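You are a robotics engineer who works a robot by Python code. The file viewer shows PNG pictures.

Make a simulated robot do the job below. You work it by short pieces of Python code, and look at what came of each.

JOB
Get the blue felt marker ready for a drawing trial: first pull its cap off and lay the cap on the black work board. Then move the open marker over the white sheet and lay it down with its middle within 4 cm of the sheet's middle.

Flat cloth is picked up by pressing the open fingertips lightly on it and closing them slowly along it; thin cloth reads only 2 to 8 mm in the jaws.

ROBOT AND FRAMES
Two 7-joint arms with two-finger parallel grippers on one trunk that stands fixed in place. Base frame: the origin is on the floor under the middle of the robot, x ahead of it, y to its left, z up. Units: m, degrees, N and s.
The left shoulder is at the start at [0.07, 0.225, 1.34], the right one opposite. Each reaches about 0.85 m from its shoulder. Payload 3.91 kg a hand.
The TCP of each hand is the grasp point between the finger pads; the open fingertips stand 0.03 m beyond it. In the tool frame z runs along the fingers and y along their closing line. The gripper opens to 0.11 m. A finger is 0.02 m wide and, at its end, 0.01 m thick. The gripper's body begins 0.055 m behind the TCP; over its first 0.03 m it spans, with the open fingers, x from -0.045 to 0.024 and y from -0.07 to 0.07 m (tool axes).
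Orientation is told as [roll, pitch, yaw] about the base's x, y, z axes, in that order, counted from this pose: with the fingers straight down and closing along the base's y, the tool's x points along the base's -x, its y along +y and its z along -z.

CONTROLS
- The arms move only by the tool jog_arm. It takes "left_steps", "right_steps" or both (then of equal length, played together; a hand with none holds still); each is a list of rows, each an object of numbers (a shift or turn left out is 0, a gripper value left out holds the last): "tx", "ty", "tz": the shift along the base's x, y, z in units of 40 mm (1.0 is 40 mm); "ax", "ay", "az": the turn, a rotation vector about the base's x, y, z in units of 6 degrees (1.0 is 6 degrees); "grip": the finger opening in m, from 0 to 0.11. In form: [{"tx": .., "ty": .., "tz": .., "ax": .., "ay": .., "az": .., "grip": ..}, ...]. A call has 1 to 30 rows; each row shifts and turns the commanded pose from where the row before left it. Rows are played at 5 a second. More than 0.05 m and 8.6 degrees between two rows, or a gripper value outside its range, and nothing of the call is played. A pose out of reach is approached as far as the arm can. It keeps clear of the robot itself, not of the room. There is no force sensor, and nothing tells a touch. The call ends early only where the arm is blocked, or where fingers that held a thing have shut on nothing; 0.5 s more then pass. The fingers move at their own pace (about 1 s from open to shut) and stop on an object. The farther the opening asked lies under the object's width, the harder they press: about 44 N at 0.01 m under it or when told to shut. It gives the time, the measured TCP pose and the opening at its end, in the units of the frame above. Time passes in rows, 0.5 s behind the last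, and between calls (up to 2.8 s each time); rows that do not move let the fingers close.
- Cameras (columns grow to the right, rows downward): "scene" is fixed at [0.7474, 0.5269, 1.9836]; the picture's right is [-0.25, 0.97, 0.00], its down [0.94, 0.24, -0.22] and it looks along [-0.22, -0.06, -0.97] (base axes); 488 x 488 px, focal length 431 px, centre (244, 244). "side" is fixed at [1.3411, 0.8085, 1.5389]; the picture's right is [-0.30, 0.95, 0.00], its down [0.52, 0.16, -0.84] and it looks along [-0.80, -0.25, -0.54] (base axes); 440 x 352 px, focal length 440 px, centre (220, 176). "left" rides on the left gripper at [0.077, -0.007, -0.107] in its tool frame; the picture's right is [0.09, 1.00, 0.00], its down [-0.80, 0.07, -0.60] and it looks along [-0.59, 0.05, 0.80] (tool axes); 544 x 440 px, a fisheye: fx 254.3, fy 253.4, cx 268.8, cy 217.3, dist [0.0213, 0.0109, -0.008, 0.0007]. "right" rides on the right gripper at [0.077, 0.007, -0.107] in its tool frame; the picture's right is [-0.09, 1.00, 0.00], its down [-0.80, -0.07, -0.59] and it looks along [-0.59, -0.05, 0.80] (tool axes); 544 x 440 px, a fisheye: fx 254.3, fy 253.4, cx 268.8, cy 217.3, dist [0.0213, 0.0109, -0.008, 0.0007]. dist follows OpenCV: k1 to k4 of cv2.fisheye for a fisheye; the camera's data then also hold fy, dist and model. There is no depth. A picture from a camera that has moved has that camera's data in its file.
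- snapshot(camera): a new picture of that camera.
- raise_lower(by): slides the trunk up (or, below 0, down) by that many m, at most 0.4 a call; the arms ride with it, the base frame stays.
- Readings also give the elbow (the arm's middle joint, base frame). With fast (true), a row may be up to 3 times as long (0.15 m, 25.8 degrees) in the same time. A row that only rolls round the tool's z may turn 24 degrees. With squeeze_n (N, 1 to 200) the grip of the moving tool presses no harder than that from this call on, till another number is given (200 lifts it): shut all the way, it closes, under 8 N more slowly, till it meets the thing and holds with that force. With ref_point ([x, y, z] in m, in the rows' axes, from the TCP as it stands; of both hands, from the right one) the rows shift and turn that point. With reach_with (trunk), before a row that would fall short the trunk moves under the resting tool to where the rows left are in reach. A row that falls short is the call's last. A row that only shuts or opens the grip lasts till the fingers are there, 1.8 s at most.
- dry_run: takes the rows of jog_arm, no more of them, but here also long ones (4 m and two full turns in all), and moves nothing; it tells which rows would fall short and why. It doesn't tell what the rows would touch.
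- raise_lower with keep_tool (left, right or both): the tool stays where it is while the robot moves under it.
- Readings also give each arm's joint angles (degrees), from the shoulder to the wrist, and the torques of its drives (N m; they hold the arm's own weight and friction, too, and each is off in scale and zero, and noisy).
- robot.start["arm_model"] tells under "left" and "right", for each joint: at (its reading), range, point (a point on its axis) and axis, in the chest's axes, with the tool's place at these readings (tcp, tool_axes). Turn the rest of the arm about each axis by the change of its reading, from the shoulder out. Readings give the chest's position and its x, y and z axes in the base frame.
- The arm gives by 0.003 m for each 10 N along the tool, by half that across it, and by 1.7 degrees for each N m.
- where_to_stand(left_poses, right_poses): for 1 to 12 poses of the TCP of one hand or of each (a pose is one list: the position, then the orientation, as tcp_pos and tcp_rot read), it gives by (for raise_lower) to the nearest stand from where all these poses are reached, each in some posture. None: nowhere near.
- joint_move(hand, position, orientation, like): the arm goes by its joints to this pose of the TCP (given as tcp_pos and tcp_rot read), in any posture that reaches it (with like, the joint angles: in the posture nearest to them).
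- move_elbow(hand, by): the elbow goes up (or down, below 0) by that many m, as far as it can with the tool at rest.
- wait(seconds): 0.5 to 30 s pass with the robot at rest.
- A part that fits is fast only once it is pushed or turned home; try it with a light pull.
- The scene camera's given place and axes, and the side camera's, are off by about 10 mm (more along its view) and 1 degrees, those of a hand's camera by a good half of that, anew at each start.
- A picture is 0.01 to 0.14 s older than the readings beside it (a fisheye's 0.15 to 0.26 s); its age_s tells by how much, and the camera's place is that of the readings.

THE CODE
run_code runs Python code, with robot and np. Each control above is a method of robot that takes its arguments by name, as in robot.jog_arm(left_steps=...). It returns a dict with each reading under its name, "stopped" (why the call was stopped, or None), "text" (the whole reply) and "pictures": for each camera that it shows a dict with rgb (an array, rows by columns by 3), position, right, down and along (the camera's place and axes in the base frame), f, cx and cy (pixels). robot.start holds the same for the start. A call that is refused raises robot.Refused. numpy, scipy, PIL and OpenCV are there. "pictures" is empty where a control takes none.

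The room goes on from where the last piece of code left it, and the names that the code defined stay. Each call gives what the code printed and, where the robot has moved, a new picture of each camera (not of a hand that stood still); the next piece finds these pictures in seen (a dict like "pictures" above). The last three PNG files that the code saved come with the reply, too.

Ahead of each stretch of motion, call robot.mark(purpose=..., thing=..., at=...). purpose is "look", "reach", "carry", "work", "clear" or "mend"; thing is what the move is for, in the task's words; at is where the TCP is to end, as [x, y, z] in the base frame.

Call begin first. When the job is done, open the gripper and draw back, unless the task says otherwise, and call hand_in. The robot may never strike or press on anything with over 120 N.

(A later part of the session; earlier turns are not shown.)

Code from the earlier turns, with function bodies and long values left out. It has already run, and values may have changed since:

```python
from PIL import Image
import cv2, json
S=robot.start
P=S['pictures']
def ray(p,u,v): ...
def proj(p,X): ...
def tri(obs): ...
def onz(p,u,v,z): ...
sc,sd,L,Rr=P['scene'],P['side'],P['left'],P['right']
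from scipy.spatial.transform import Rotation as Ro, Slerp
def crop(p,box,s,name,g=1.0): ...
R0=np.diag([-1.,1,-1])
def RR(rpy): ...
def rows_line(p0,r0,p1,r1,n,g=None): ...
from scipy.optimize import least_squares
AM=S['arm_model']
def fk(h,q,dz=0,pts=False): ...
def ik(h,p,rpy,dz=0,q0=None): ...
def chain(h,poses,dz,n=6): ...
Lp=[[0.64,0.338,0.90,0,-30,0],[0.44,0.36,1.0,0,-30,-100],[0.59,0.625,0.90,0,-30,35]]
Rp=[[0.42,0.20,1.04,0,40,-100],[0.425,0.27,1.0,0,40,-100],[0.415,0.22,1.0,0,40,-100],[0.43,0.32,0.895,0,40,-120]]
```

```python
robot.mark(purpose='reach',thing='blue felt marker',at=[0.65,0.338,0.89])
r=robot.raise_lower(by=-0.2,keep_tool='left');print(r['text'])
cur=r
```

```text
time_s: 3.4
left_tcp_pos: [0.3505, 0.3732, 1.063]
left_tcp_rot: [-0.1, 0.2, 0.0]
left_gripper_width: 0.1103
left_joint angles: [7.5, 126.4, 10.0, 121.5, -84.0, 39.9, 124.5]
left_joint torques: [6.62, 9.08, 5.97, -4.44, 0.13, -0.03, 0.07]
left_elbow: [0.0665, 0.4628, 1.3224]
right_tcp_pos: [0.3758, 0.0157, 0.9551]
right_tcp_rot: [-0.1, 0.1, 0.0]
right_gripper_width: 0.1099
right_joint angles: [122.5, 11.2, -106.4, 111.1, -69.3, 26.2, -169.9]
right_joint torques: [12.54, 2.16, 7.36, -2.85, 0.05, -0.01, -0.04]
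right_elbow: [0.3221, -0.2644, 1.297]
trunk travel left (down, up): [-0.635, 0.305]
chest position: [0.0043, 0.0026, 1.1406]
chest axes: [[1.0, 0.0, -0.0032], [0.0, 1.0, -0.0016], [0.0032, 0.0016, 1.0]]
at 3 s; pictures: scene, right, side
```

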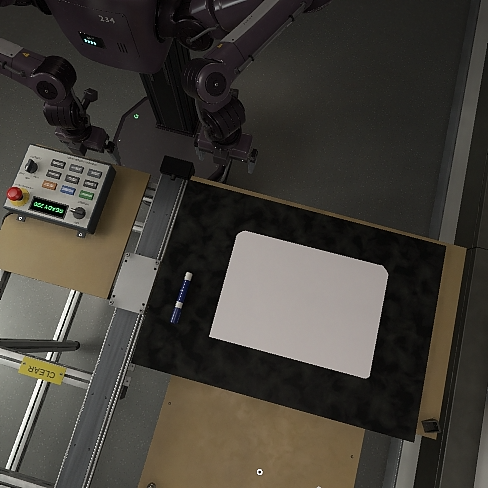

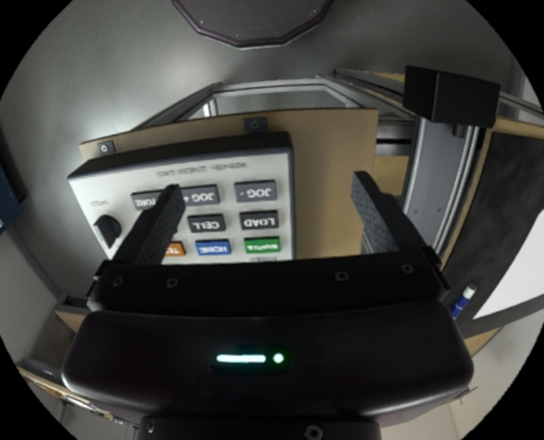

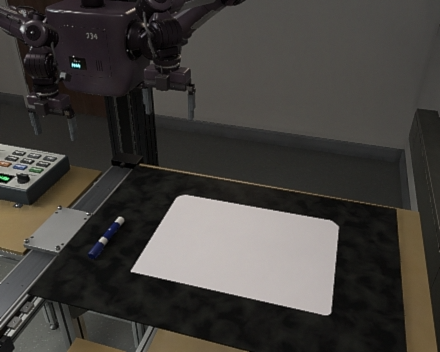

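```python
views=[dict(pics=P,rd=S),dict(pics=dict(seen),rd=r)]
cmd={h:[np.array(r[h+'_tcp_pos']),RR([0,0,0])] for h in('left','right')}
from scipy.interpolate import CubicSpline
def plan(h,way,rpy,n,g=None,gat=0,rspan=(0,1)):
    p0,r0=cmd[h];pts=np.array([p0]+[np.array(w,float) for w in way])
    s=np.r_[0,np.cumsum(np.linalg.norm(np.diff(pts,axis=0),axis=1)+1e-9)];s/=s[-1]
    cs=CubicSpline(s,pts,bc_type='natural');r1=r0 if rpy is None else (rpy if isinstance(rpy,Ro) else RR(rpy))
    sl=Slerp([0,1],Ro.concatenate([r0,r1]));rows=[];pp,rp=p0,r0
    for k in range(1,n+1):
        t=k/n;t=0.4*t+0.6*(3*t*t-2*t**3);t=min(t,1)
        p=cs(t);rr=sl(float(np.clip((t-rspan[0])/(rspan[1]-rspan[0]),0,1)))
        d=(p-pp)/.04;w=(rr*rp.inv()).as_rotvec(degrees=True)/6
        rows.append({a:float(b) for a,b in zip(('tx','ty','tz','ax','ay','az'),np.r_[d,w])});pp,rp=p,rr
    if g is not None: rows[gat]['grip']=g
    return rows,[pp,rp]
def go(kw=None,**pl):
    global cur
    cur=robot.jog_arm(**{h+'_steps':v[0] for h,v in pl.items()},**(kw or {}))
    for h,v in pl.items(): cmd[h]=v[1]
    print(cur['text']);return cur
def dry(**pl):
    d=robot.dry_run(**{h+'_steps':v[0] for h,v in pl.items()});print(d['text']);return d
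pl=plan('left',[[0.61,0.339,0.955]],[0,-30,0],11,g=0.05,gat=2)
d=dry(left=pl);print(d.keys())
```

```text
every row is in reach
dict_keys(['stopped', 'text', 'every row is in reach', 'pictures'])
at 3 s; pictures: scene, side
```

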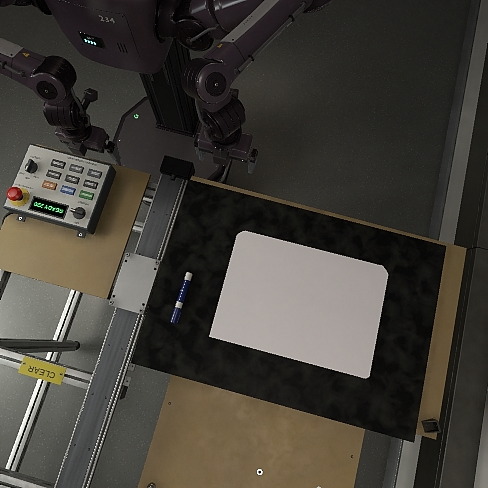

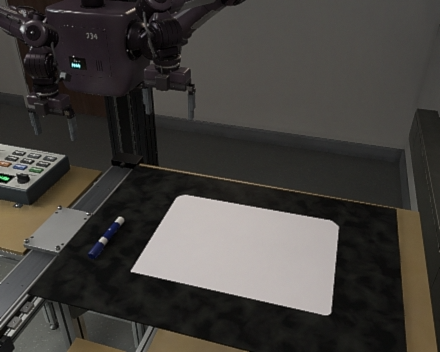

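```python
robot.mark(purpose='reach',thing='blue felt marker',at=[0.61,0.339,0.955])
r=go(left=pl)
def snap():
    pics={}
    for c in('left','right','scene','side'):
        s=robot.snapshot(camera=c);pics[c]=s['pictures'][c]
    return pics,s
pics,s=snap();print(s['text']);views.append(dict(pics=pics,rd=r))
crop(pics['left'],(0,0,544,320),3,'a.png',0.7)
```

```text
time_s: 6.6
left_tcp_pos: [0.608, 0.338, 0.9564]
left_tcp_rot: [-0.1, -29.7, 0.0]
left_gripper_width: 0.0499
left_joint angles: [-40.3, 134.3, 26.0, 98.5, -39.4, 7.0, 138.1]
left_joint torques: [14.77, 5.84, 7.26, -3.81, 0.58, -0.4, 0.04]
left_elbow: [0.2214, 0.4329, 1.2951]
right_tcp_pos: [0.3757, 0.0159, 0.9547]
right_tcp_rot: [-0.1, 0.1, 0.0]
right_gripper_width: 0.1099
right_joint angles: [122.5, 11.2, -106.3, 111.3, -69.3, 26.1, -169.7]
right_joint torques: [12.9, 2.9, 7.29, -2.75, 0.0, -0.04, -0.04]
right_elbow: [0.3221, -0.2644, 1.297]
left joints allow a turn about the tool's z of: [320.0, -40.0]
trunk travel left (down, up): [-0.635, 0.305]
chest position: [0.0045, 0.002, 1.1401]
chest axes: [[1.0, 0.0, -0.0041], [0.0, 1.0, -0.0015], [0.0041, 0.0015, 1.0]]
taken
at 7 s; pictures: scene, left, side, a.png
```

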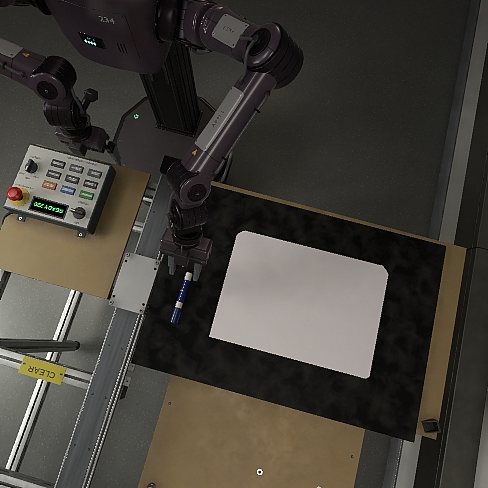

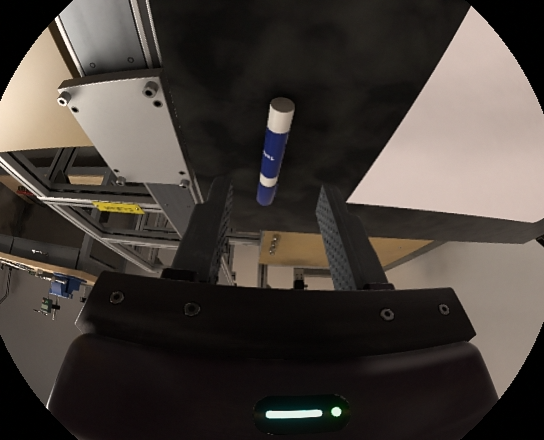

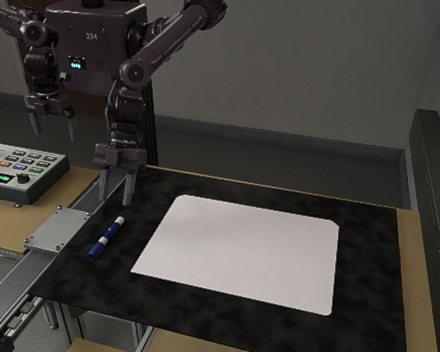

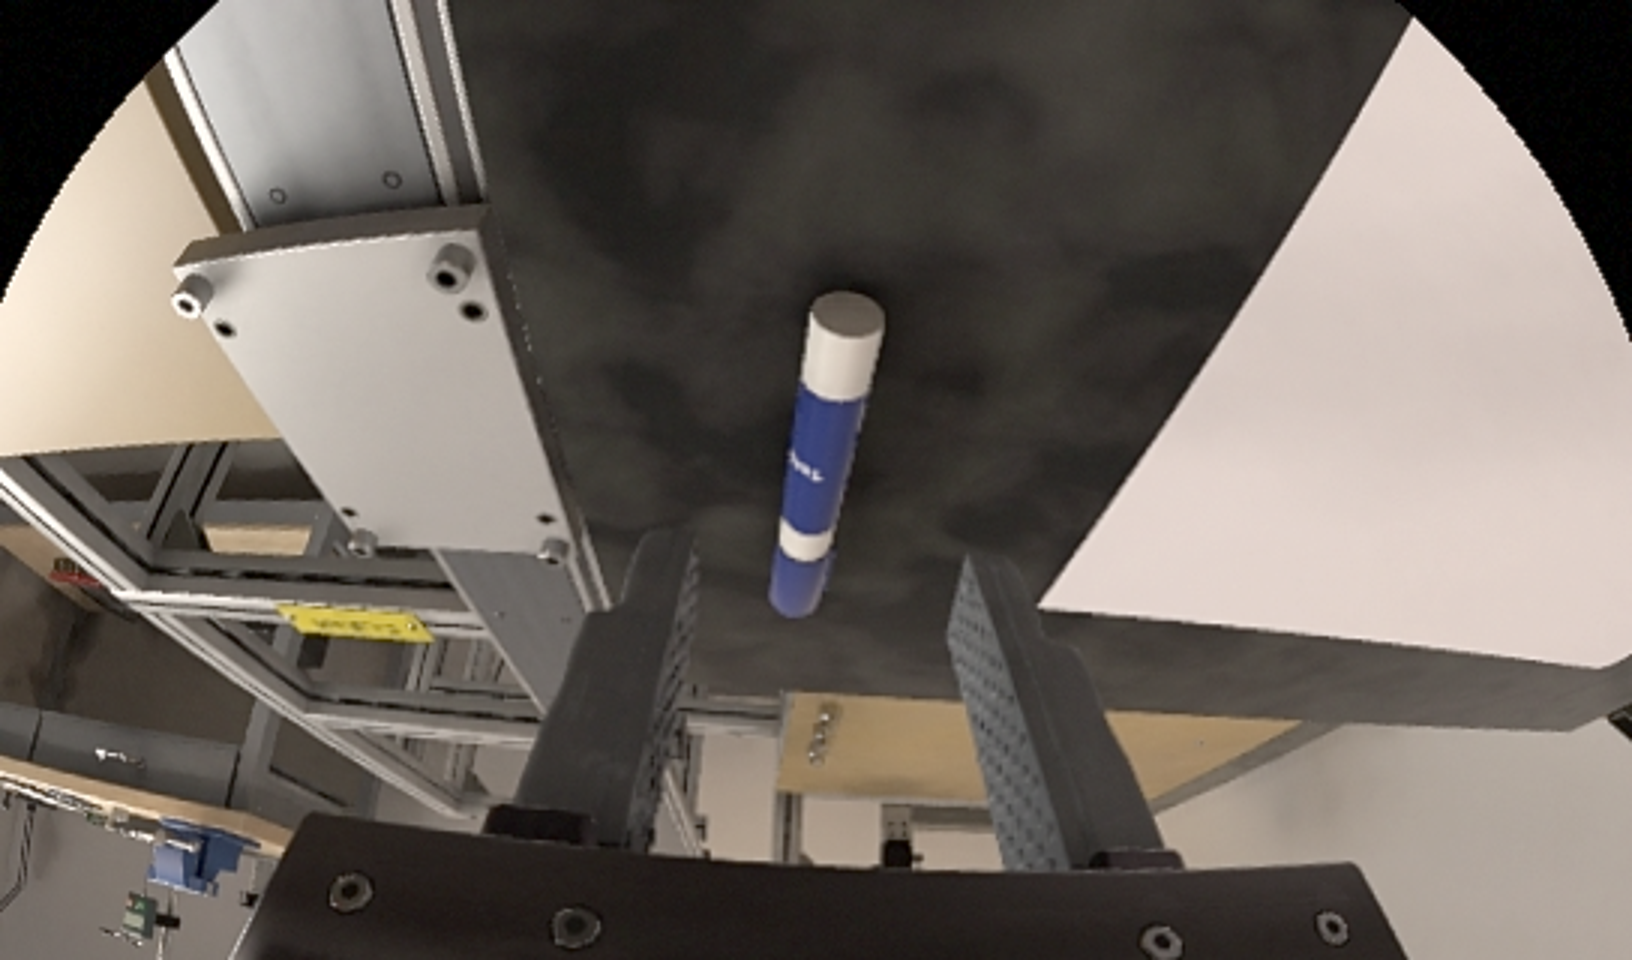

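```python
def tiles(items,name,s=10,w=15,cols=4,g=0.55):
    T=[]
    for p,u,v in items:
        a=(255*(p['rgb']/255.)**g).astype(np.uint8)
        im=np.array(Image.fromarray(a).crop((u-w,v-w,u+w,v+w)).resize((2*w*s,2*w*s),Image.BICUBIC))
        cv2.putText(im,f'{u},{v}',(3,15),0,.5,(255,255,0),1);cv2.drawMarker(im,(w*s,w*s),(255,0,0),0,8,1);im[0]=255;im[:,0]=255;T.append(im)
    while len(T)%cols:T.append(T[0]*0)
    Image.fromarray(np.vstack([np.hstack(T[i:i+cols]) for i in range(0,len(T),cols)])).save(name)
L2=views[2]['pics']['left'];R1=views[2]['pics']['right'];sd2=views[2]['pics']['side'];sc2=views[2]['pics']['scene']
tiles([(L,181,183),(L,366,202),(L2,231,188),(L2,320,198),(Rr,181,196),(R1,181,196),(R1,353,183),(Rr,353,183),
(L,117,297),(L,192,309),(L,387,315),(L,444,309),(Rr,118,281),(Rr,172,283),(Rr,342,276),(Rr,407,269)],'a.png')
tiles([(sd,148,112),(sd,191,117),(sd,24,68),(sd,61,73),(sd2,104,199),(sd2,128,203),(sd2,38,134),(sd2,72,141),(sc2,172,272),(sc2,196,278),(sc,94,123),(sc,251,170)],'b.png')
crop(R1,(150,50,544,350),4,'c.png',0.7)
```

```text
at 7 s; pictures: a.png, b.png, c.png
```

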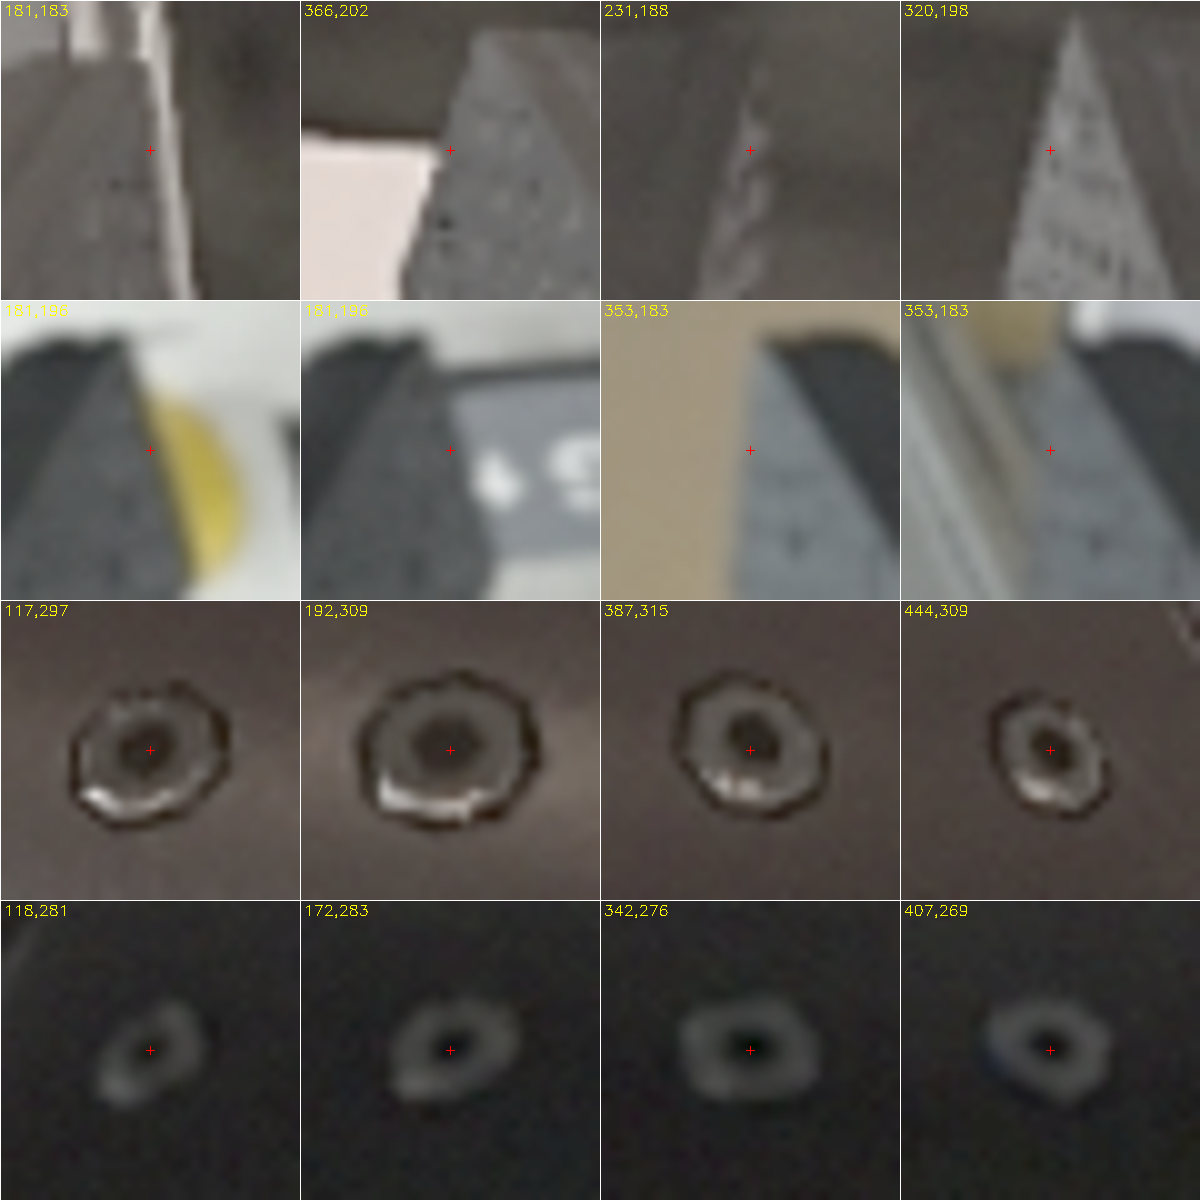

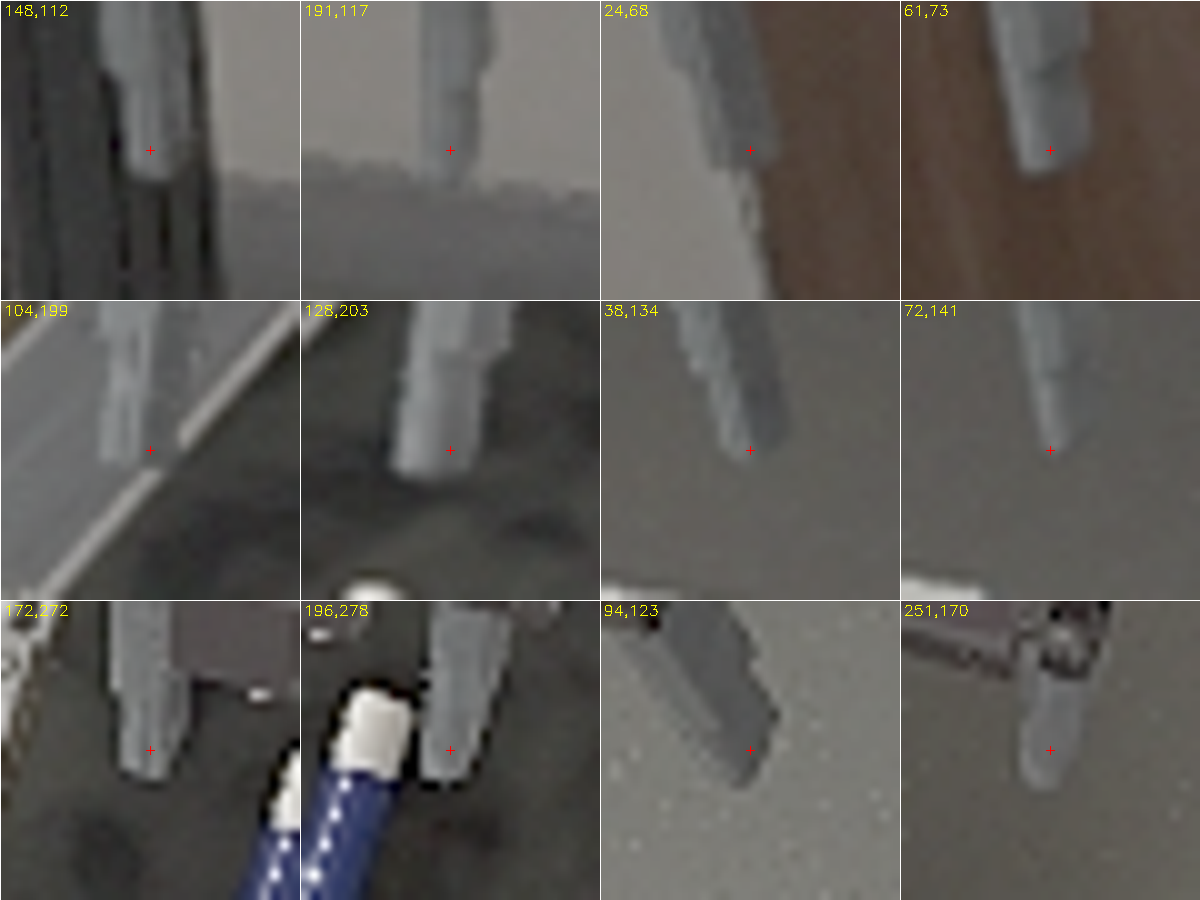

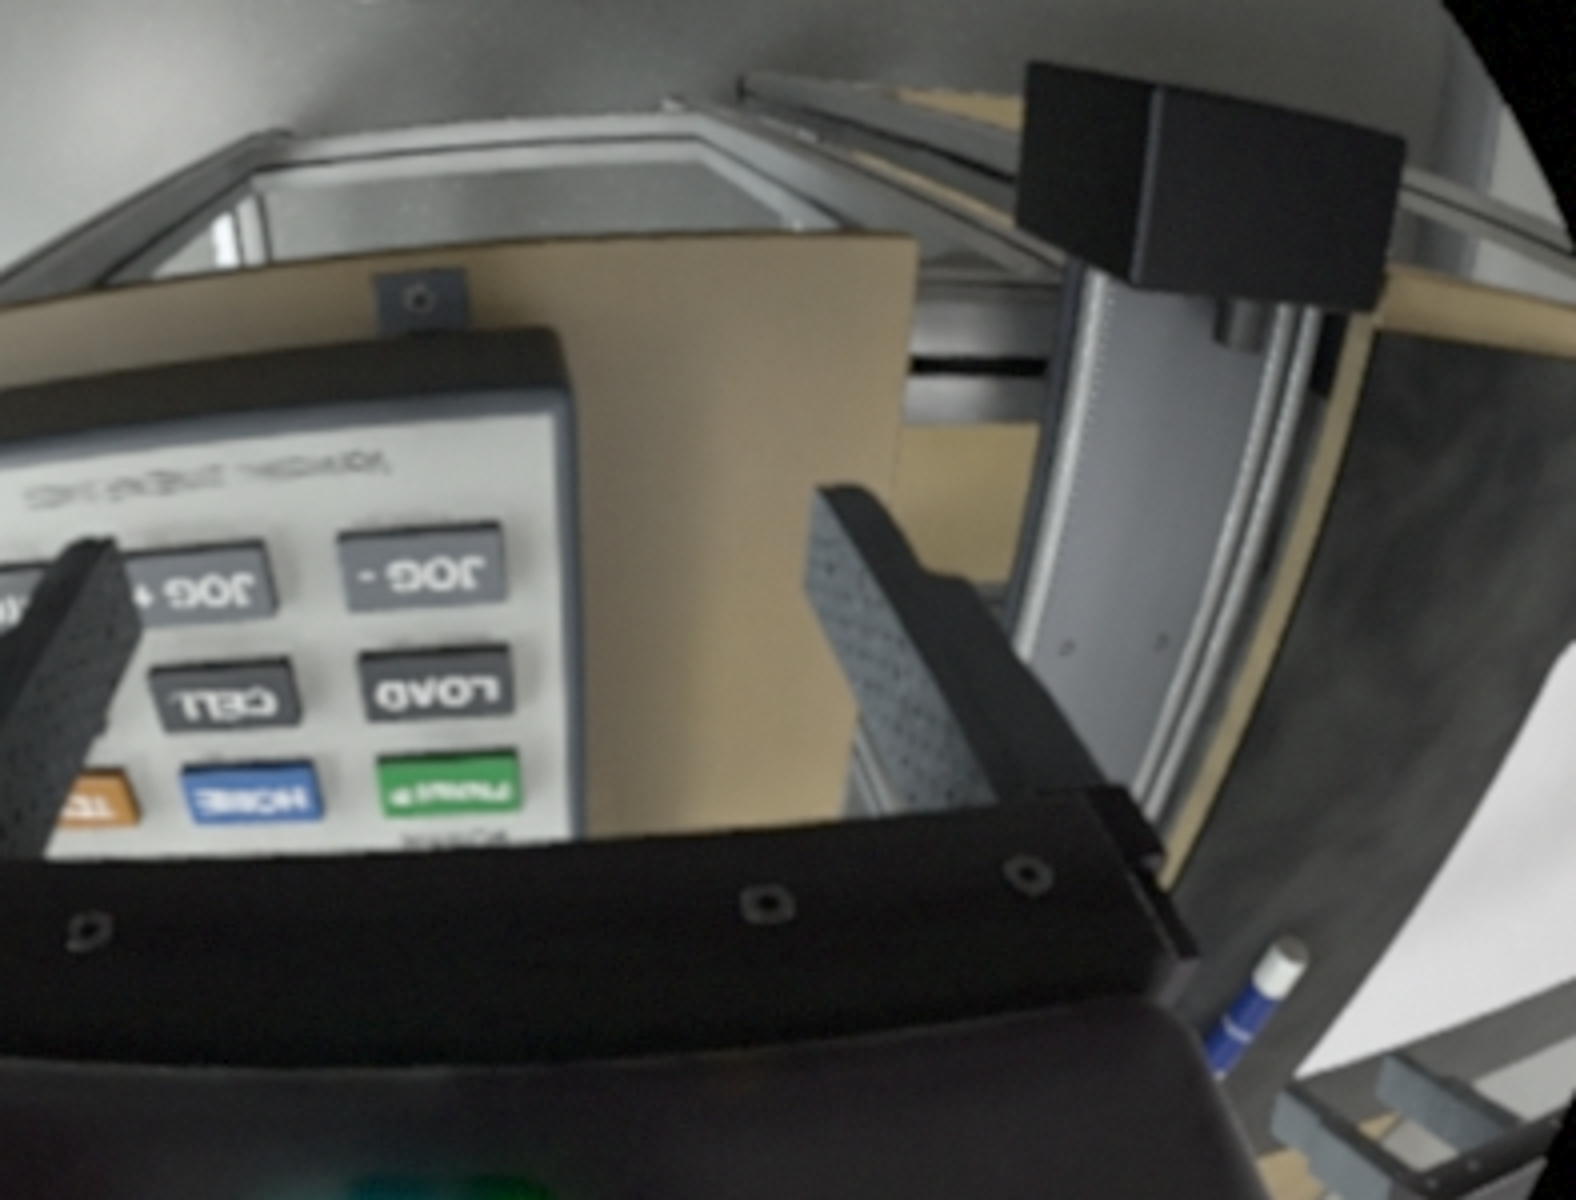

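```python
def Tof(rd,h): return np.array(rd[h+'_tcp_pos']),RR(rd[h+'_tcp_rot']).as_matrix()@R0
def Cm(p): return np.array([p['right'],p['down'],p['along']]).T
NOM={}
for h in('left','right'):
    ps=[];rs=[]
    for v in views:
        if h in v['pics']:
            X,T=Tof(v['rd'],h);p=v['pics'][h];ps.append(T.T@(p['position']-X));rs.append(T.T@Cm(p))
    print(h,np.round(ps,4))
    NOM[h]=(np.array([0.077,-0.007 if h=='left' else 0.007,-0.107]),Ro.from_matrix(rs).mean().as_matrix())
for c in('scene','side'): NOM[c]=(P[c]['position'],Ro.from_matrix(Cm(P[c])).as_matrix())
OBS=[]
def add(cam,vi,o,s,d,sig=0.5):
    for k,(u,v) in d.items(): OBS.append((cam,vi,k,np.array([o[0]+u/s-.5,o[1]+v/s-.5]),sig))
add('scene',0,(0,130),5,dict(s1=(638,624),s2=(787,663),s3=(556,861),s4=(705,903),h1=(630,655),h2=(776,694),h3=(568,831),h4=(717,873),m1=(770,409),m2=(834,423),green=(432,326),blue=(340,301),orange=(247,277),w1=(752,218),w2=(538,846),p1=(548,174),p2=(436,490)))
add('scene',0,(110,150),3,dict(sh=(297,559),b2=(1008,288),b3=(913,876),b4=(65,638)))
add('left',2,(0,0),3,dict(s1=(186,304),s2=(446,278),s3=(357,549),s4=(551,556),h1=(225,328),h2=(472,311),h3=(349,513),h4=(546,519),sh=(1039,607),me=(847,315),b3=(1570,730)))
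add('left',0,(0,60),4,dict(s2=(744,806),h2=(752,825),green=(207,543),blue=(133,539),orange=(65,534),w1=(455,197),p1=(194,318),p2=(318,698),b1=(722,228),m1=(584,500),me=(952,842),k1=(698,63),k2=(701,215),k3=(459,83),k4=(470,220)))
add('right',0,(130,40),4,dict(s1=(878,714),h1=(875,737),green=(541,506),blue=(417,517),orange=(298,529),w1=(821,185),w2=(793,833),p1=(603,262),p2=(623,666),b1=(1124,220),m1=(944,440),m2=(1015,442),k1=(1125,98),k2=(1118,203),k3=(940,82),k4=(936,192)))
add('right',0,(390,190),10,dict(me=(350,265),sh=(477,673)))
add('right',2,(150,50),4,dict(green=(451,787),blue=(254,795),w1=(917,237),p1=(555,412),b1=(1376,327),m1=(1067,647),m2=(1162,641),k1=(1404,141),k2=(1375,308),k3=(1159,90),k4=(1138,282),me=(1291,947),sh=(1293,1076)))
add('side',0,(20,150),3,dict(s1=(119,172),s2=(205,190),s3=(18,271),s4=(113,293),h1=(110,188),h2=(196,206),h3=(35,262),h4=(128,283),sh=(331,364),b2=(1130,177),b4=(25,433),green=(47,60)))
# fingertips: key=('f',hand,xsign,ysign,extra y)
def F(h,x,y,e=0): return ('f',h,x,y,e)
add('left',0,(0,0),1,{F('left',1,-1):(180.5,174),F('left',1,1):(368.8,190),F('left',-1,1):(361,215)})
add('left',2,(0,0),1,{F('left',1,-1):(232,177),F('left',1,1):(322.5,184.5),F('left',-1,1):(315.5,212)})
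add('right',0,(0,0),1,{F('right',1,-1):(178.5,184.3),F('right',-1,-1):(185.6,208.5),F('right',1,1):(353.8,171.3),F('right',-1,1):(351,197)})
add('side',0,(0,0),1,{F('left',-1,-1,.005):(147.8,114.8),F('left',-1,1,.005):(189.8,120.3),F('right',-1,-1,.005):(22.5,70),F('right',-1,1,.005):(60,75.5)},.7)
add('side',2,(0,0),1,{F('left',-1,-1,.005):(101,200.3),F('left',-1,1,.005):(124,205.4),F('right',-1,-1,.005):(36.8,135.5),F('right',-1,1,.005):(72.5,141.8)},.7)
add('scene',2,(0,0),1,{F('left',-1,-1,.005):(171.1,274.6),F('left',-1,1,.005):(195,281.2)},.7)
add('scene',0,(0,0),1,{F('left',-1,1,.005):(249.8,173.8)},.7)
add('left',0,(0,0),1,{('g','left',-2):(116.8,296.8),('g','left',-1):(191.6,308.4),('g','left',1):(387.4,314.3),('g','left',2):(444.2,309)},.3)
add('right',0,(0,0),1,{('g','right',-2):(118.2,281.2),('g','right',-1):(172.4,282.7),('g','right',1):(342,275.8),('g','right',2):(407,268.6)},.3)
CAMS=['left','right','scene','side']
def BA(show=True):
    names=sorted({o[2] for o in OBS if isinstance(o[2],str)});nv=len(views)
    X0=np.array([tri([(views[o[1]]['pics'][o[0]],*o[3]) for o in OBS if o[2]==n])[0] for n in names])
    def unpack(x):
        return x[:24].reshape(4,6),x[24:24+nv*12].reshape(nv,2,6),x[24+nv*12:31+nv*12],X0+x[31+nv*12:].reshape(-1,3)
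    def hand(hv,vi,h):
        X,T=Tof(views[vi]['rd'],h);e=hv[vi,CAMS.index(h)];return X+e[:3],Ro.from_rotvec(e[3:]).as_matrix()@T
    def cam(cc,hv,c,vi):
        p,R=NOM[c];e=cc[CAMS.index(c)];p=p+R@e[:3];R=R@Ro.from_rotvec(e[3:]).as_matrix()
        if c in('left','right'):
            X,T=hand(hv,vi,c);p=X+T@p;R=T@R
        return dict(views[vi]['pics'].get(c,P[c]),position=p,right=R[:,0],down=R[:,1],along=R[:,2])
    def f(x):
        cc,hv,g,XX=unpack(x);res=[];C={};H={}
        for c,vi,k,uv,sig in OBS:
            if (c,vi) not in C:C[c,vi]=cam(cc,hv,c,vi)
            if isinstance(k,str):W=XX[names.index(k)]
            else:
                if (vi,k[1]) not in H:H[vi,k[1]]=hand(hv,vi,k[1])
                X,T=H[vi,k[1]]
                if k[0]=='f':W=X+T@[k[2]*(.01+g[4]),k[3]*(views[vi]['rd'][k[1]+'_gripper_width']/2+k[4]+g[5]),.03+g[6]]
                else:W=X+T@[.024+g[0],np.sign(k[2])*((.025+g[1]) if abs(k[2])==1 else .05+g[2]),-.065+g[3]]
            res+=list((proj(C[c,vi],W)-uv)/sig)
        res+=list((cc[:2]/([.004]*3+[.008]*3)).ravel())+list((cc[2:]/([.008,.008,.015]+[.014]*3)).ravel())
        res+=list((hv/([.0008]*3+[.0015]*3)).ravel())+list(g/[.02,.02,.02,.02,.001,.001,.001])
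        zs=np.array([XX[names.index(n)][2] for n in('sh','b1','b2','b3','b4')]);res+=list((zs-zs.mean())/.0006)
        return np.array(res)
    sol=least_squares(f,np.zeros(31+nv*12+X0.size),loss='soft_l1',f_scale=1.5,x_scale=.003,max_nfev=30)
    cc,hv,g,XX=unpack(sol.x);sg=np.sqrt(np.diag(np.linalg.inv(sol.jac.T@sol.jac)))[31+nv*12:].reshape(-1,3)
    if show:
        print('cams',cc.round(4),'g',g.round(4),'rms',np.sqrt(np.mean(sol.fun[:2*len(OBS)]**2)))
        for i,o in enumerate(OBS):
            if np.abs(sol.fun[2*i:2*i+2]).max()>2.5:print('out',o[:3],sol.fun[2*i:2*i+2].round(1))
        for n,X,s in zip(names,XX,sg):
            if n[0] not in 'kwpo':print(n,X.round(4),s.round(4))
    return cc,hv,dict(zip(names,XX)),lambda c,vi:cam(cc,hv,c,vi)
cc,hv,PT,CAM=BA();print(hv[:,:,:3].round(4))
```

```text
left [[ 0.0777 -0.0067 -0.1063]
 [ 0.0777 -0.0067 -0.1063]
 [ 0.0781 -0.0069 -0.1057]]
right [[ 0.0784  0.0078 -0.109 ]
 [ 0.0773  0.0058 -0.1082]
 [ 0.0774  0.0057 -0.1082]]
cams [[-0.004  -0.0058  0.0079  0.0021  0.0026 -0.003 ]
 [ 0.0014  0.0004 -0.0042  0.011   0.0037 -0.0087]
 [-0.0046 -0.009  -0.0104 -0.0033  0.0003 -0.02  ]
 [-0.0018 -0.0003 -0.0038 -0.0049  0.0128  0.0022]] g [ 0.0007 -0.0004 -0.0053 -0.0001 -0.0004  0.0009 -0.0004] rms 0.5866362825871952
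out ('right', 0, 'p1') [-1.   2.7]
b1 [0.3536 0.2585 0.8561] [0.0008 0.0008 0.0016]
b2 [0.351  0.987  0.8567] [0.0026 0.0034 0.0017]
b3 [0.8617 0.9922 0.8566] [0.0026 0.0038 0.0017]
b4 [0.8664 0.2634 0.8565] [0.0019 0.0015 0.0017]
blue [ 0.476  -0.0508  0.8675] [0.0012 0.001  0.0018]
green [0.4759 0.0027 0.8679] [0.001  0.0008 0.0016]
h1 [0.6193 0.1636 0.8567] [0.0011 0.0009 0.0016]
h2 [0.6193 0.2454 0.8568] [0.0011 0.0008 0.0016]
h3 [0.7179 0.1627 0.8566] [0.0014 0.001  0.0018]
h4 [0.7176 0.245  0.8564] [0.0014 0.0009 0.0017]
m1 [0.4643 0.1882 0.8393] [0.001  0.0007 0.0016]
m2 [0.4643 0.2245 0.8395] [0.0012 0.0011 0.0019]
me [0.6069 0.3388 0.8674] [0.0014 0.0007 0.0018]
s1 [0.6029 0.1624 0.8627] [0.0011 0.0009 0.0016]
s2 [0.6032 0.2449 0.8624] [0.0011 0.0008 0.0017]
s3 [0.7347 0.1613 0.8626] [0.0015 0.0011 0.0018]
s4 [0.7346 0.2444 0.8616] [0.0015 0.0009 0.0017]
sh [0.7516 0.4346 0.858 ] [0.0016 0.0011 0.0017]
[[[ 0.     -0.0005  0.0003]
  [ 0.0001  0.0006  0.0005]]

 [[-0.      0.     -0.    ]
  [-0.      0.     -0.    ]]

 [[-0.      0.0001 -0.0024]
  [-0.0001 -0.0001  0.0003]]]
at 7 s; pictures: none, as the robot has not moved
```

```python
cL=CAM('left',2);cS=CAM('scene',0);cD=CAM('side',0)
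def onx(p,u,v,x):
    o,d=ray(p,u,v);return (o+d*(x-o[0])/d[0]).round(4)
for uv in[(810,315),(885,317),(847,292),(846,338)]:print(onx(cL,uv[0]/3-.5,uv[1]/3-.5,0.6069))
for uv in[(797,390),(867,396),(781,525),(836,530),(770,595),(821,600)]:print('side edge',onz(cL,uv[0]/3-.5,uv[1]/3-.5,0.8665))
for uv in[(832,401),(806,535),(803,561),(795,617)]:print('top',onz(cL,uv[0]/3-.5,uv[1]/3-.5,0.8755))
for uv in[(472,208),(450,303),(358,562),(340,634),(290,825)]:print('scene',onz(cS,150+uv[0]/12-.5,255+uv[1]/12-.5,0.869))
m=(sc['rgb'].astype(int).sum(2)>300).astype(np.uint8);n,lab=cv2.connectedComponents(m);m=(lab==lab[300,300]).astype(np.uint8)
ct=max(cv2.findContours(m,cv2.RETR_EXTERNAL,cv2.CHAIN_APPROX_NONE)[0],key=len)[:,0]
W=np.array([onz(cS,u,v,0.858)[:2] for u,v in ct],np.float32);print(cv2.minAreaRect(W))
crop(L2,(235,90,315,215),9,'a.png',0.6)
```

```text
[0.6069 0.3307 0.8688]
[0.6069 0.3474 0.8668]
[0.6069 0.3387 0.8593]
[0.6069 0.3387 0.8753]
side edge [0.6341 0.3296 0.8665]
side edge [0.6339 0.3471 0.8665]
side edge [0.6966 0.3287 0.8665]
side edge [0.6969 0.3463 0.8665]
side edge [0.7446 0.3269 0.8665]
side edge [0.7454 0.3461 0.8665]
top [0.6274 0.3379 0.8755]
top [0.6874 0.3364 0.8755]
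top [0.7029 0.3366 0.8755]
top [0.7434 0.3366 0.8755]
scene [0.606 0.338 0.869]
scene [0.6274 0.3395 0.869 ]
scene [0.6867 0.3368 0.869 ]
scene [0.7026 0.3376 0.869 ]
scene [0.7442 0.3394 0.869 ]
((0.60086590051651, 0.6423772573471069), (0.29673582315444946, 0.4198648929595947), 0.6609734892845154)
at 7 s; pictures: a.png
```

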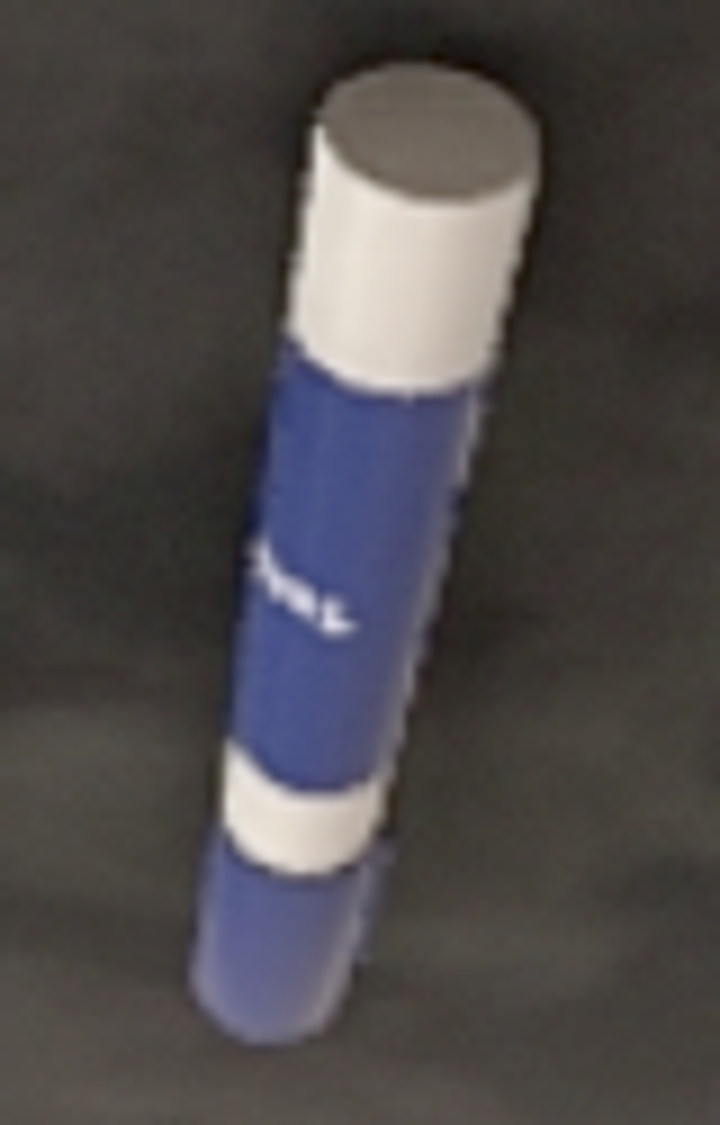

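```python
robot.mark(purpose='reach',thing='blue felt marker',at=[0.642,0.338,0.89])
r=go(left=plan('left',[[0.644,0.339,0.891]],[0,-30,-0.8],6))
pics,s=snap();views.append(dict(pics=pics,rd=r))
crop(pics['left'],(0,0,544,320),3,'a.png',0.7)
crop(pics['side'],(70,180,160,275),10,'b.png',0.6)
```

```text
time_s: 8.3
left_tcp_pos: [0.6423, 0.3393, 0.8927]
left_tcp_rot: [0.0, -30.0, -1.0]
left_gripper_width: 0.0499
left_joint angles: [-53.7, 138.3, 27.7, 89.3, -31.4, 5.4, 136.9]
left_joint torques: [16.66, 4.46, 6.71, -3.67, 0.64, -0.46, 0.01]
left_elbow: [0.2669, 0.4191, 1.2616]
right_tcp_pos: [0.3755, 0.0158, 0.9547]
right_tcp_rot: [-0.1, 0.1, 0.0]
right_gripper_width: 0.1099
right_joint angles: [122.6, 11.2, -106.2, 111.3, -69.3, 26.1, -169.6]
right_joint torques: [13.05, 2.68, 7.15, -2.84, 0.0, 0.02, -0.06]
right_elbow: [0.3221, -0.2644, 1.297]
left joints allow a turn about the tool's z of: [310.0, -40.0]
trunk travel left (down, up): [-0.635, 0.305]
chest position: [0.0048, 0.002, 1.1401]
chest axes: [[1.0, 0.0, -0.0044], [0.0, 1.0, -0.0015], [0.0044, 0.0015, 1.0]]
at 8 s; pictures: scene, left, side, a.png, b.png
```

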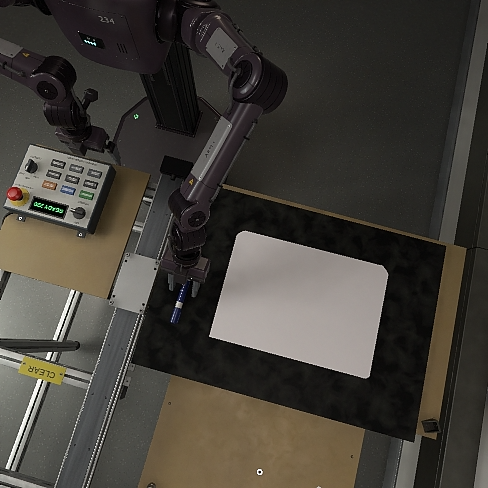

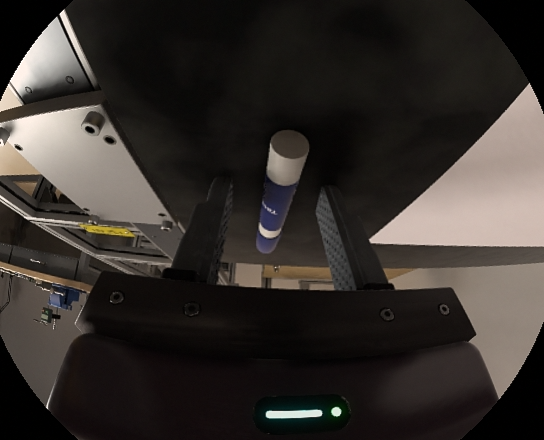

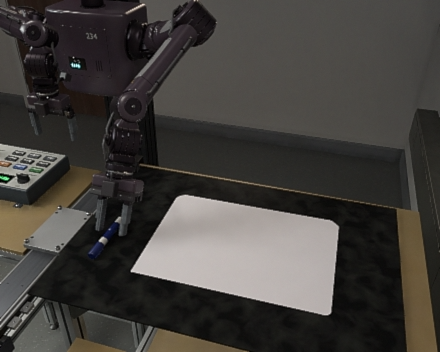

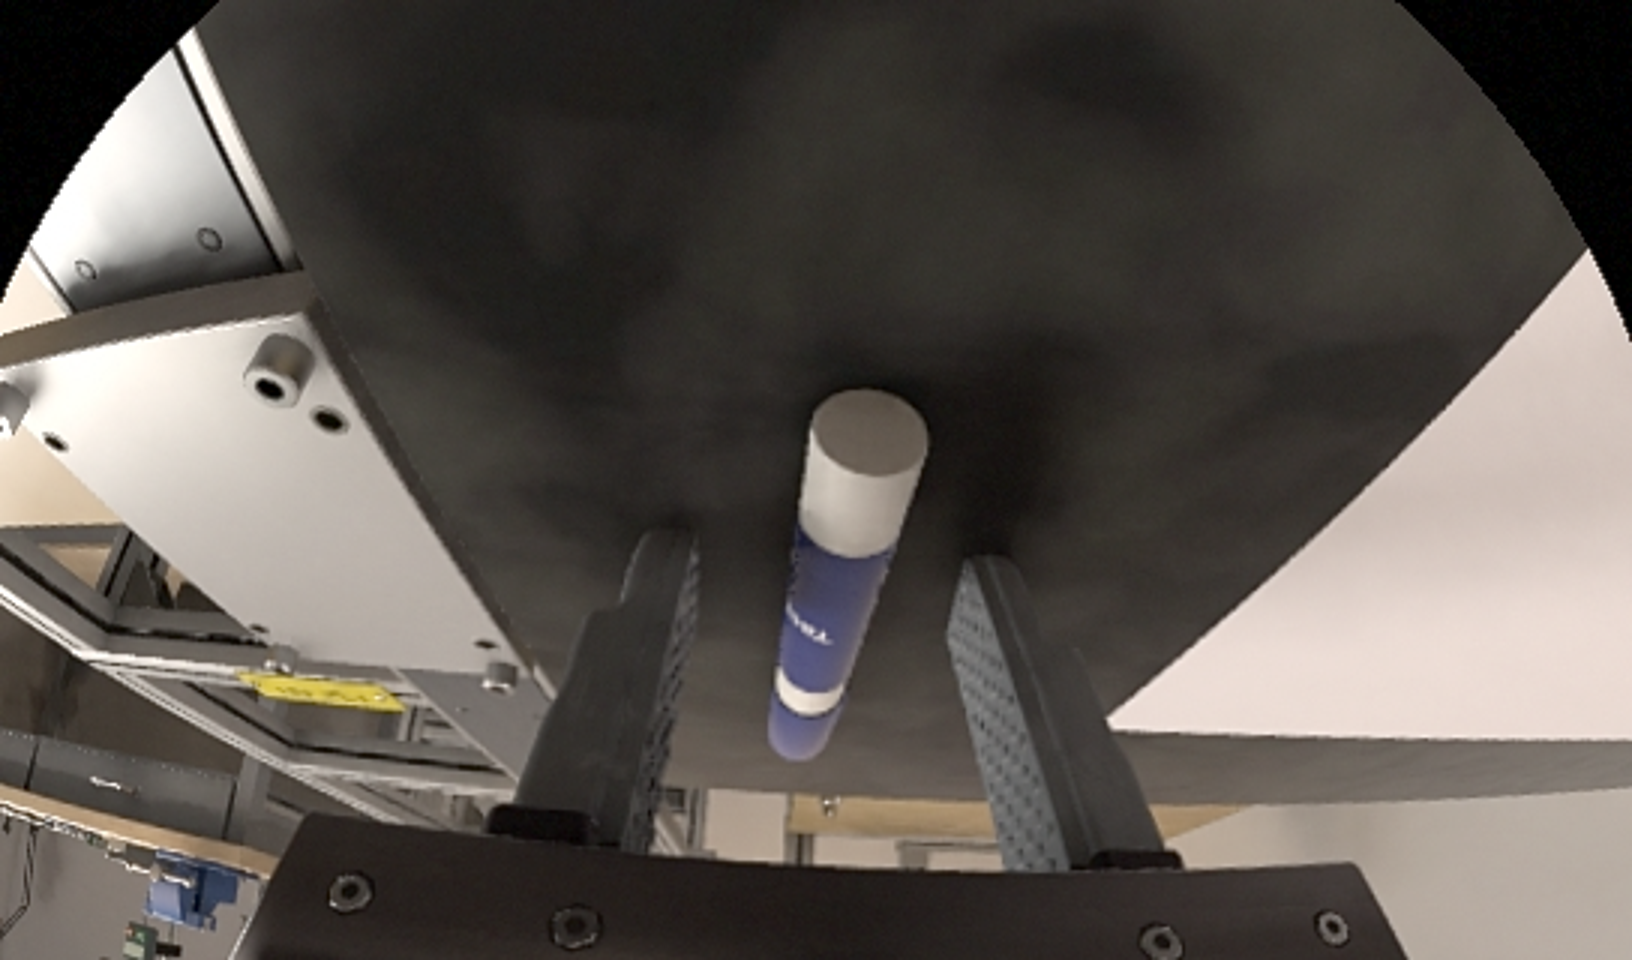

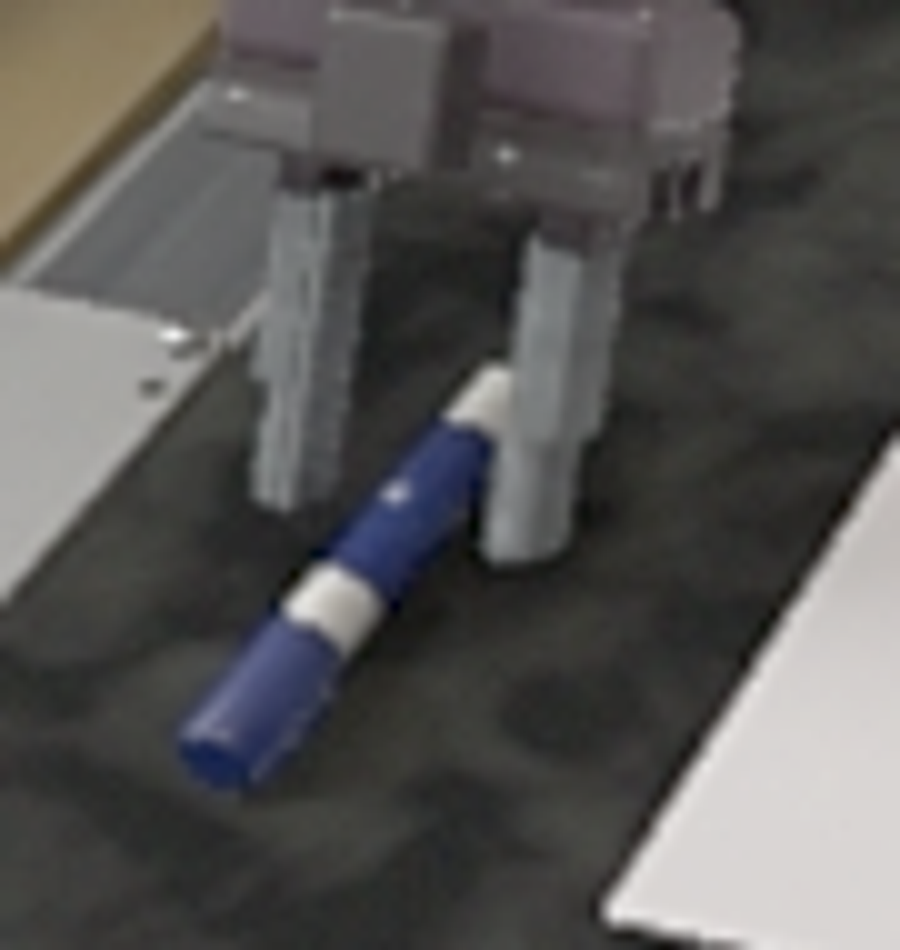

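```python
add('left',3,(0,0),3,dict(s2=(269,388),s3=(277,666),s4=(497,683),h1=(54,441),h2=(329,419),h3=(258,629),h4=(485,644),me=(869,432)))
add('side',3,(70,180),10,{F('left',-1,-1,.005):(272,508),F('left',-1,1,.005):(503,562)},.7)
cc,hv,PT,CAM=BA();print(hv[:,0].round(4))
print(proj(CAM('left',3),PT['sh'])*3+1.5)
```

```text
cams [[-0.004  -0.006   0.0076  0.0002  0.0028 -0.0033]
 [ 0.0013  0.0002 -0.0046  0.0089  0.0044 -0.0086]
 [-0.0041 -0.0095 -0.0111 -0.0038  0.0001 -0.0205]
 [-0.0008 -0.003  -0.0037 -0.0065  0.012   0.0019]] g [ 0.0009 -0.0004 -0.0052 -0.0003 -0.0004  0.0009 -0.0006] rms 0.5892429724070295
out ('right', 0, 'p1') [-1.   2.7]
b1 [0.3537 0.2587 0.8571] [0.0008 0.0008 0.0015]
b2 [0.3511 0.9868 0.858 ] [0.0025 0.0032 0.0016]
b3 [0.8614 0.9926 0.858 ] [0.0024 0.0036 0.0016]
b4 [0.8664 0.264  0.8579] [0.0017 0.0015 0.0016]
blue [ 0.4764 -0.0506  0.8683] [0.0012 0.001  0.0017]
green [0.4763 0.003  0.8687] [0.001  0.0008 0.0015]
h1 [0.6197 0.164  0.8579] [0.001  0.0009 0.0013]
h2 [0.62   0.2459 0.8577] [0.001  0.0008 0.0014]
h3 [0.7182 0.1634 0.8583] [0.0012 0.001  0.0014]
h4 [0.7178 0.2456 0.858 ] [0.0013 0.0008 0.0014]
m1 [0.4646 0.1886 0.8401] [0.0009 0.0007 0.0015]
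m2 [0.4646 0.2248 0.8404] [0.0011 0.0011 0.0018]
me [0.6072 0.3393 0.8685] [0.0013 0.0007 0.0015]
s1 [0.6032 0.1628 0.864 ] [0.001  0.0009 0.0014]
s2 [0.6032 0.2456 0.8646] [0.001  0.0008 0.0014]
s3 [0.7351 0.1621 0.8642] [0.0013 0.001  0.0014]
s4 [0.7348 0.245  0.8634] [0.0013 0.0008 0.0014]
sh [0.7517 0.4352 0.8596] [0.0014 0.001  0.0014]
[[-0.     -0.0004  0.0005 -0.0003 -0.0001  0.0001]
 [-0.     -0.     -0.      0.     -0.      0.    ]
 [ 0.0003  0.0006 -0.0013  0.0009 -0.0002  0.0004]
 [-0.0005 -0.0013 -0.0011  0.0001  0.0001 -0.0003]]
[1094.64509648  727.46298966]
at 8 s; pictures: none, as the robot has not moved
```

```python
robot.mark(purpose='reach',thing='blue felt marker',at=[0.642,0.338,0.891])
r=go(left=plan('left',[[0.644,0.339,0.890]],None,1,g=0.0))
```

```text
time_s: 9.5
left_tcp_pos: [0.6422, 0.3389, 0.8901]
left_tcp_rot: [-0.1, -29.9, -0.9]
left_gripper_width: 0.0142
left_joint angles: [-54.1, 138.4, 27.8, 88.9, -31.3, 5.6, 136.9]
left_joint torques: [15.78, 5.03, 7.14, -4.04, 0.74, -0.3, -0.05]
left_elbow: [0.2685, 0.4175, 1.2644]
right_tcp_pos: [0.3755, 0.0157, 0.9547]
right_tcp_rot: [-0.1, 0.1, 0.0]
right_gripper_width: 0.1099
right_joint angles: [122.5, 11.2, -106.2, 111.3, -69.3, 26.1, -169.7]
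right_joint torques: [13.18, 2.93, 7.1, -3.04, -0.04, 0.03, -0.04]
right_elbow: [0.3221, -0.2644, 1.297]
left joints allow a turn about the tool's z of: [310.0, -40.0]
trunk travel left (down, up): [-0.635, 0.305]
chest position: [0.0045, 0.0019, 1.1401]
chest axes: [[1.0, 0.0, -0.0042], [0.0, 1.0, -0.0014], [0.0042, 0.0014, 1.0]]
at 10 s; pictures: scene, left, side
```

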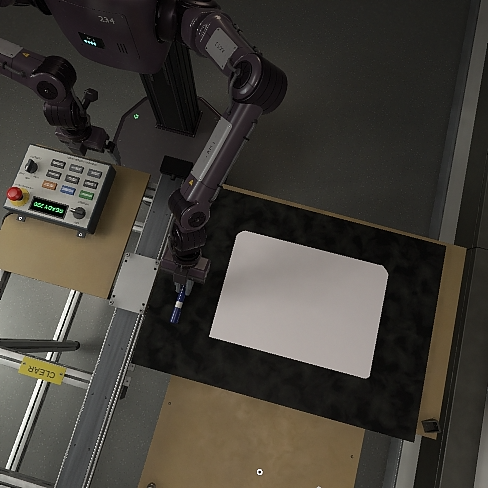

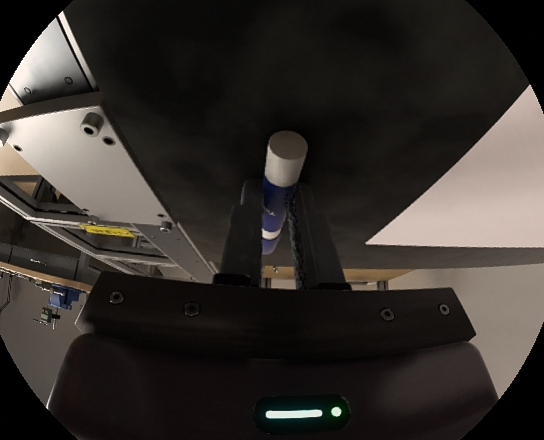

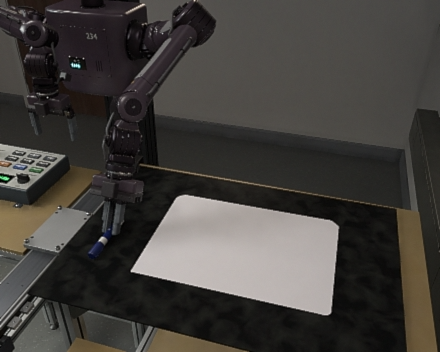

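```python
Lg=dict(pic=seen['left'],rd=r)
u=np.array([-0.5,-0.8660,0]);A=np.array([0.505,0.36,0.97]);B=A+0.098*u
pL=plan('left',[[0.635,0.34,0.925],A],[0,-30,-120],23,rspan=(0.12,1))
pR=plan('right',[B+0.04*u+[0,0,0.02]],[0,40,-120],23,g=0.05,gat=5)
d=dry(left=pL,right=pR)
print(robot.where_to_stand(left_poses=[[0.52,0.386,0.97,0,-30,-120],[0.578,0.628,0.89,0,-30,30]],right_poses=[[*B,0,40,-120],[0.42,0.305,0.889,0,40,-120]])['text'])
if 'every row is in reach' in d['text']:
    robot.mark(purpose='carry',thing='blue felt marker',at=A.tolist())
    r=go(left=pL,right=pR)
    pics,s=snap();views.append(dict(pics=pics,rd=r))
    crop(pics['right'],(130,30,400,290),4,'a.png',0.6)
    crop(pics['left'],(170,100,380,300),5,'b.png',0.6)
```

```text
every row is in reach
by: 0.0
time_s: 14.7
left_tcp_pos: [0.5043, 0.361, 0.9711]
left_tcp_rot: [0.0, -30.1, -119.9]
left_gripper_width: 0.0
left_joint angles: [-40.1, 146.5, 3.9, 81.0, -28.6, 75.9, 19.1]
left_joint torques: [14.77, 7.58, 4.01, -5.47, 0.33, 0.53, 0.1]
left_elbow: [0.2465, 0.3887, 1.3202]
right_tcp_pos: [0.435, 0.2393, 0.9908]
right_tcp_rot: [-0.1, 39.9, -120.0]
right_gripper_width: 0.0496
right_joint angles: [99.8, -1.9, -88.3, 92.3, -57.9, -13.0, -56.9]
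right_joint torques: [14.47, 1.5, 9.66, -1.36, 1.0, -0.25, -0.12]
right_elbow: [0.3653, -0.1943, 1.19]
left joints allow a turn about the tool's z of: [190.0, -190.0]
right joints allow a turn about the tool's z of: [250.0, -140.0]
trunk travel left (down, up): [-0.635, 0.305]
chest position: [0.0048, 0.0022, 1.1396]
chest axes: [[1.0, 0.0, -0.0043], [0.0, 1.0, -0.0021], [0.0043, 0.0021, 1.0]]
stopped in row 23 (left hand): the held thing left the tool; the commanded pose is now the measured one
at 15 s; pictures: scene, right, left, side, a.png, b.png
```

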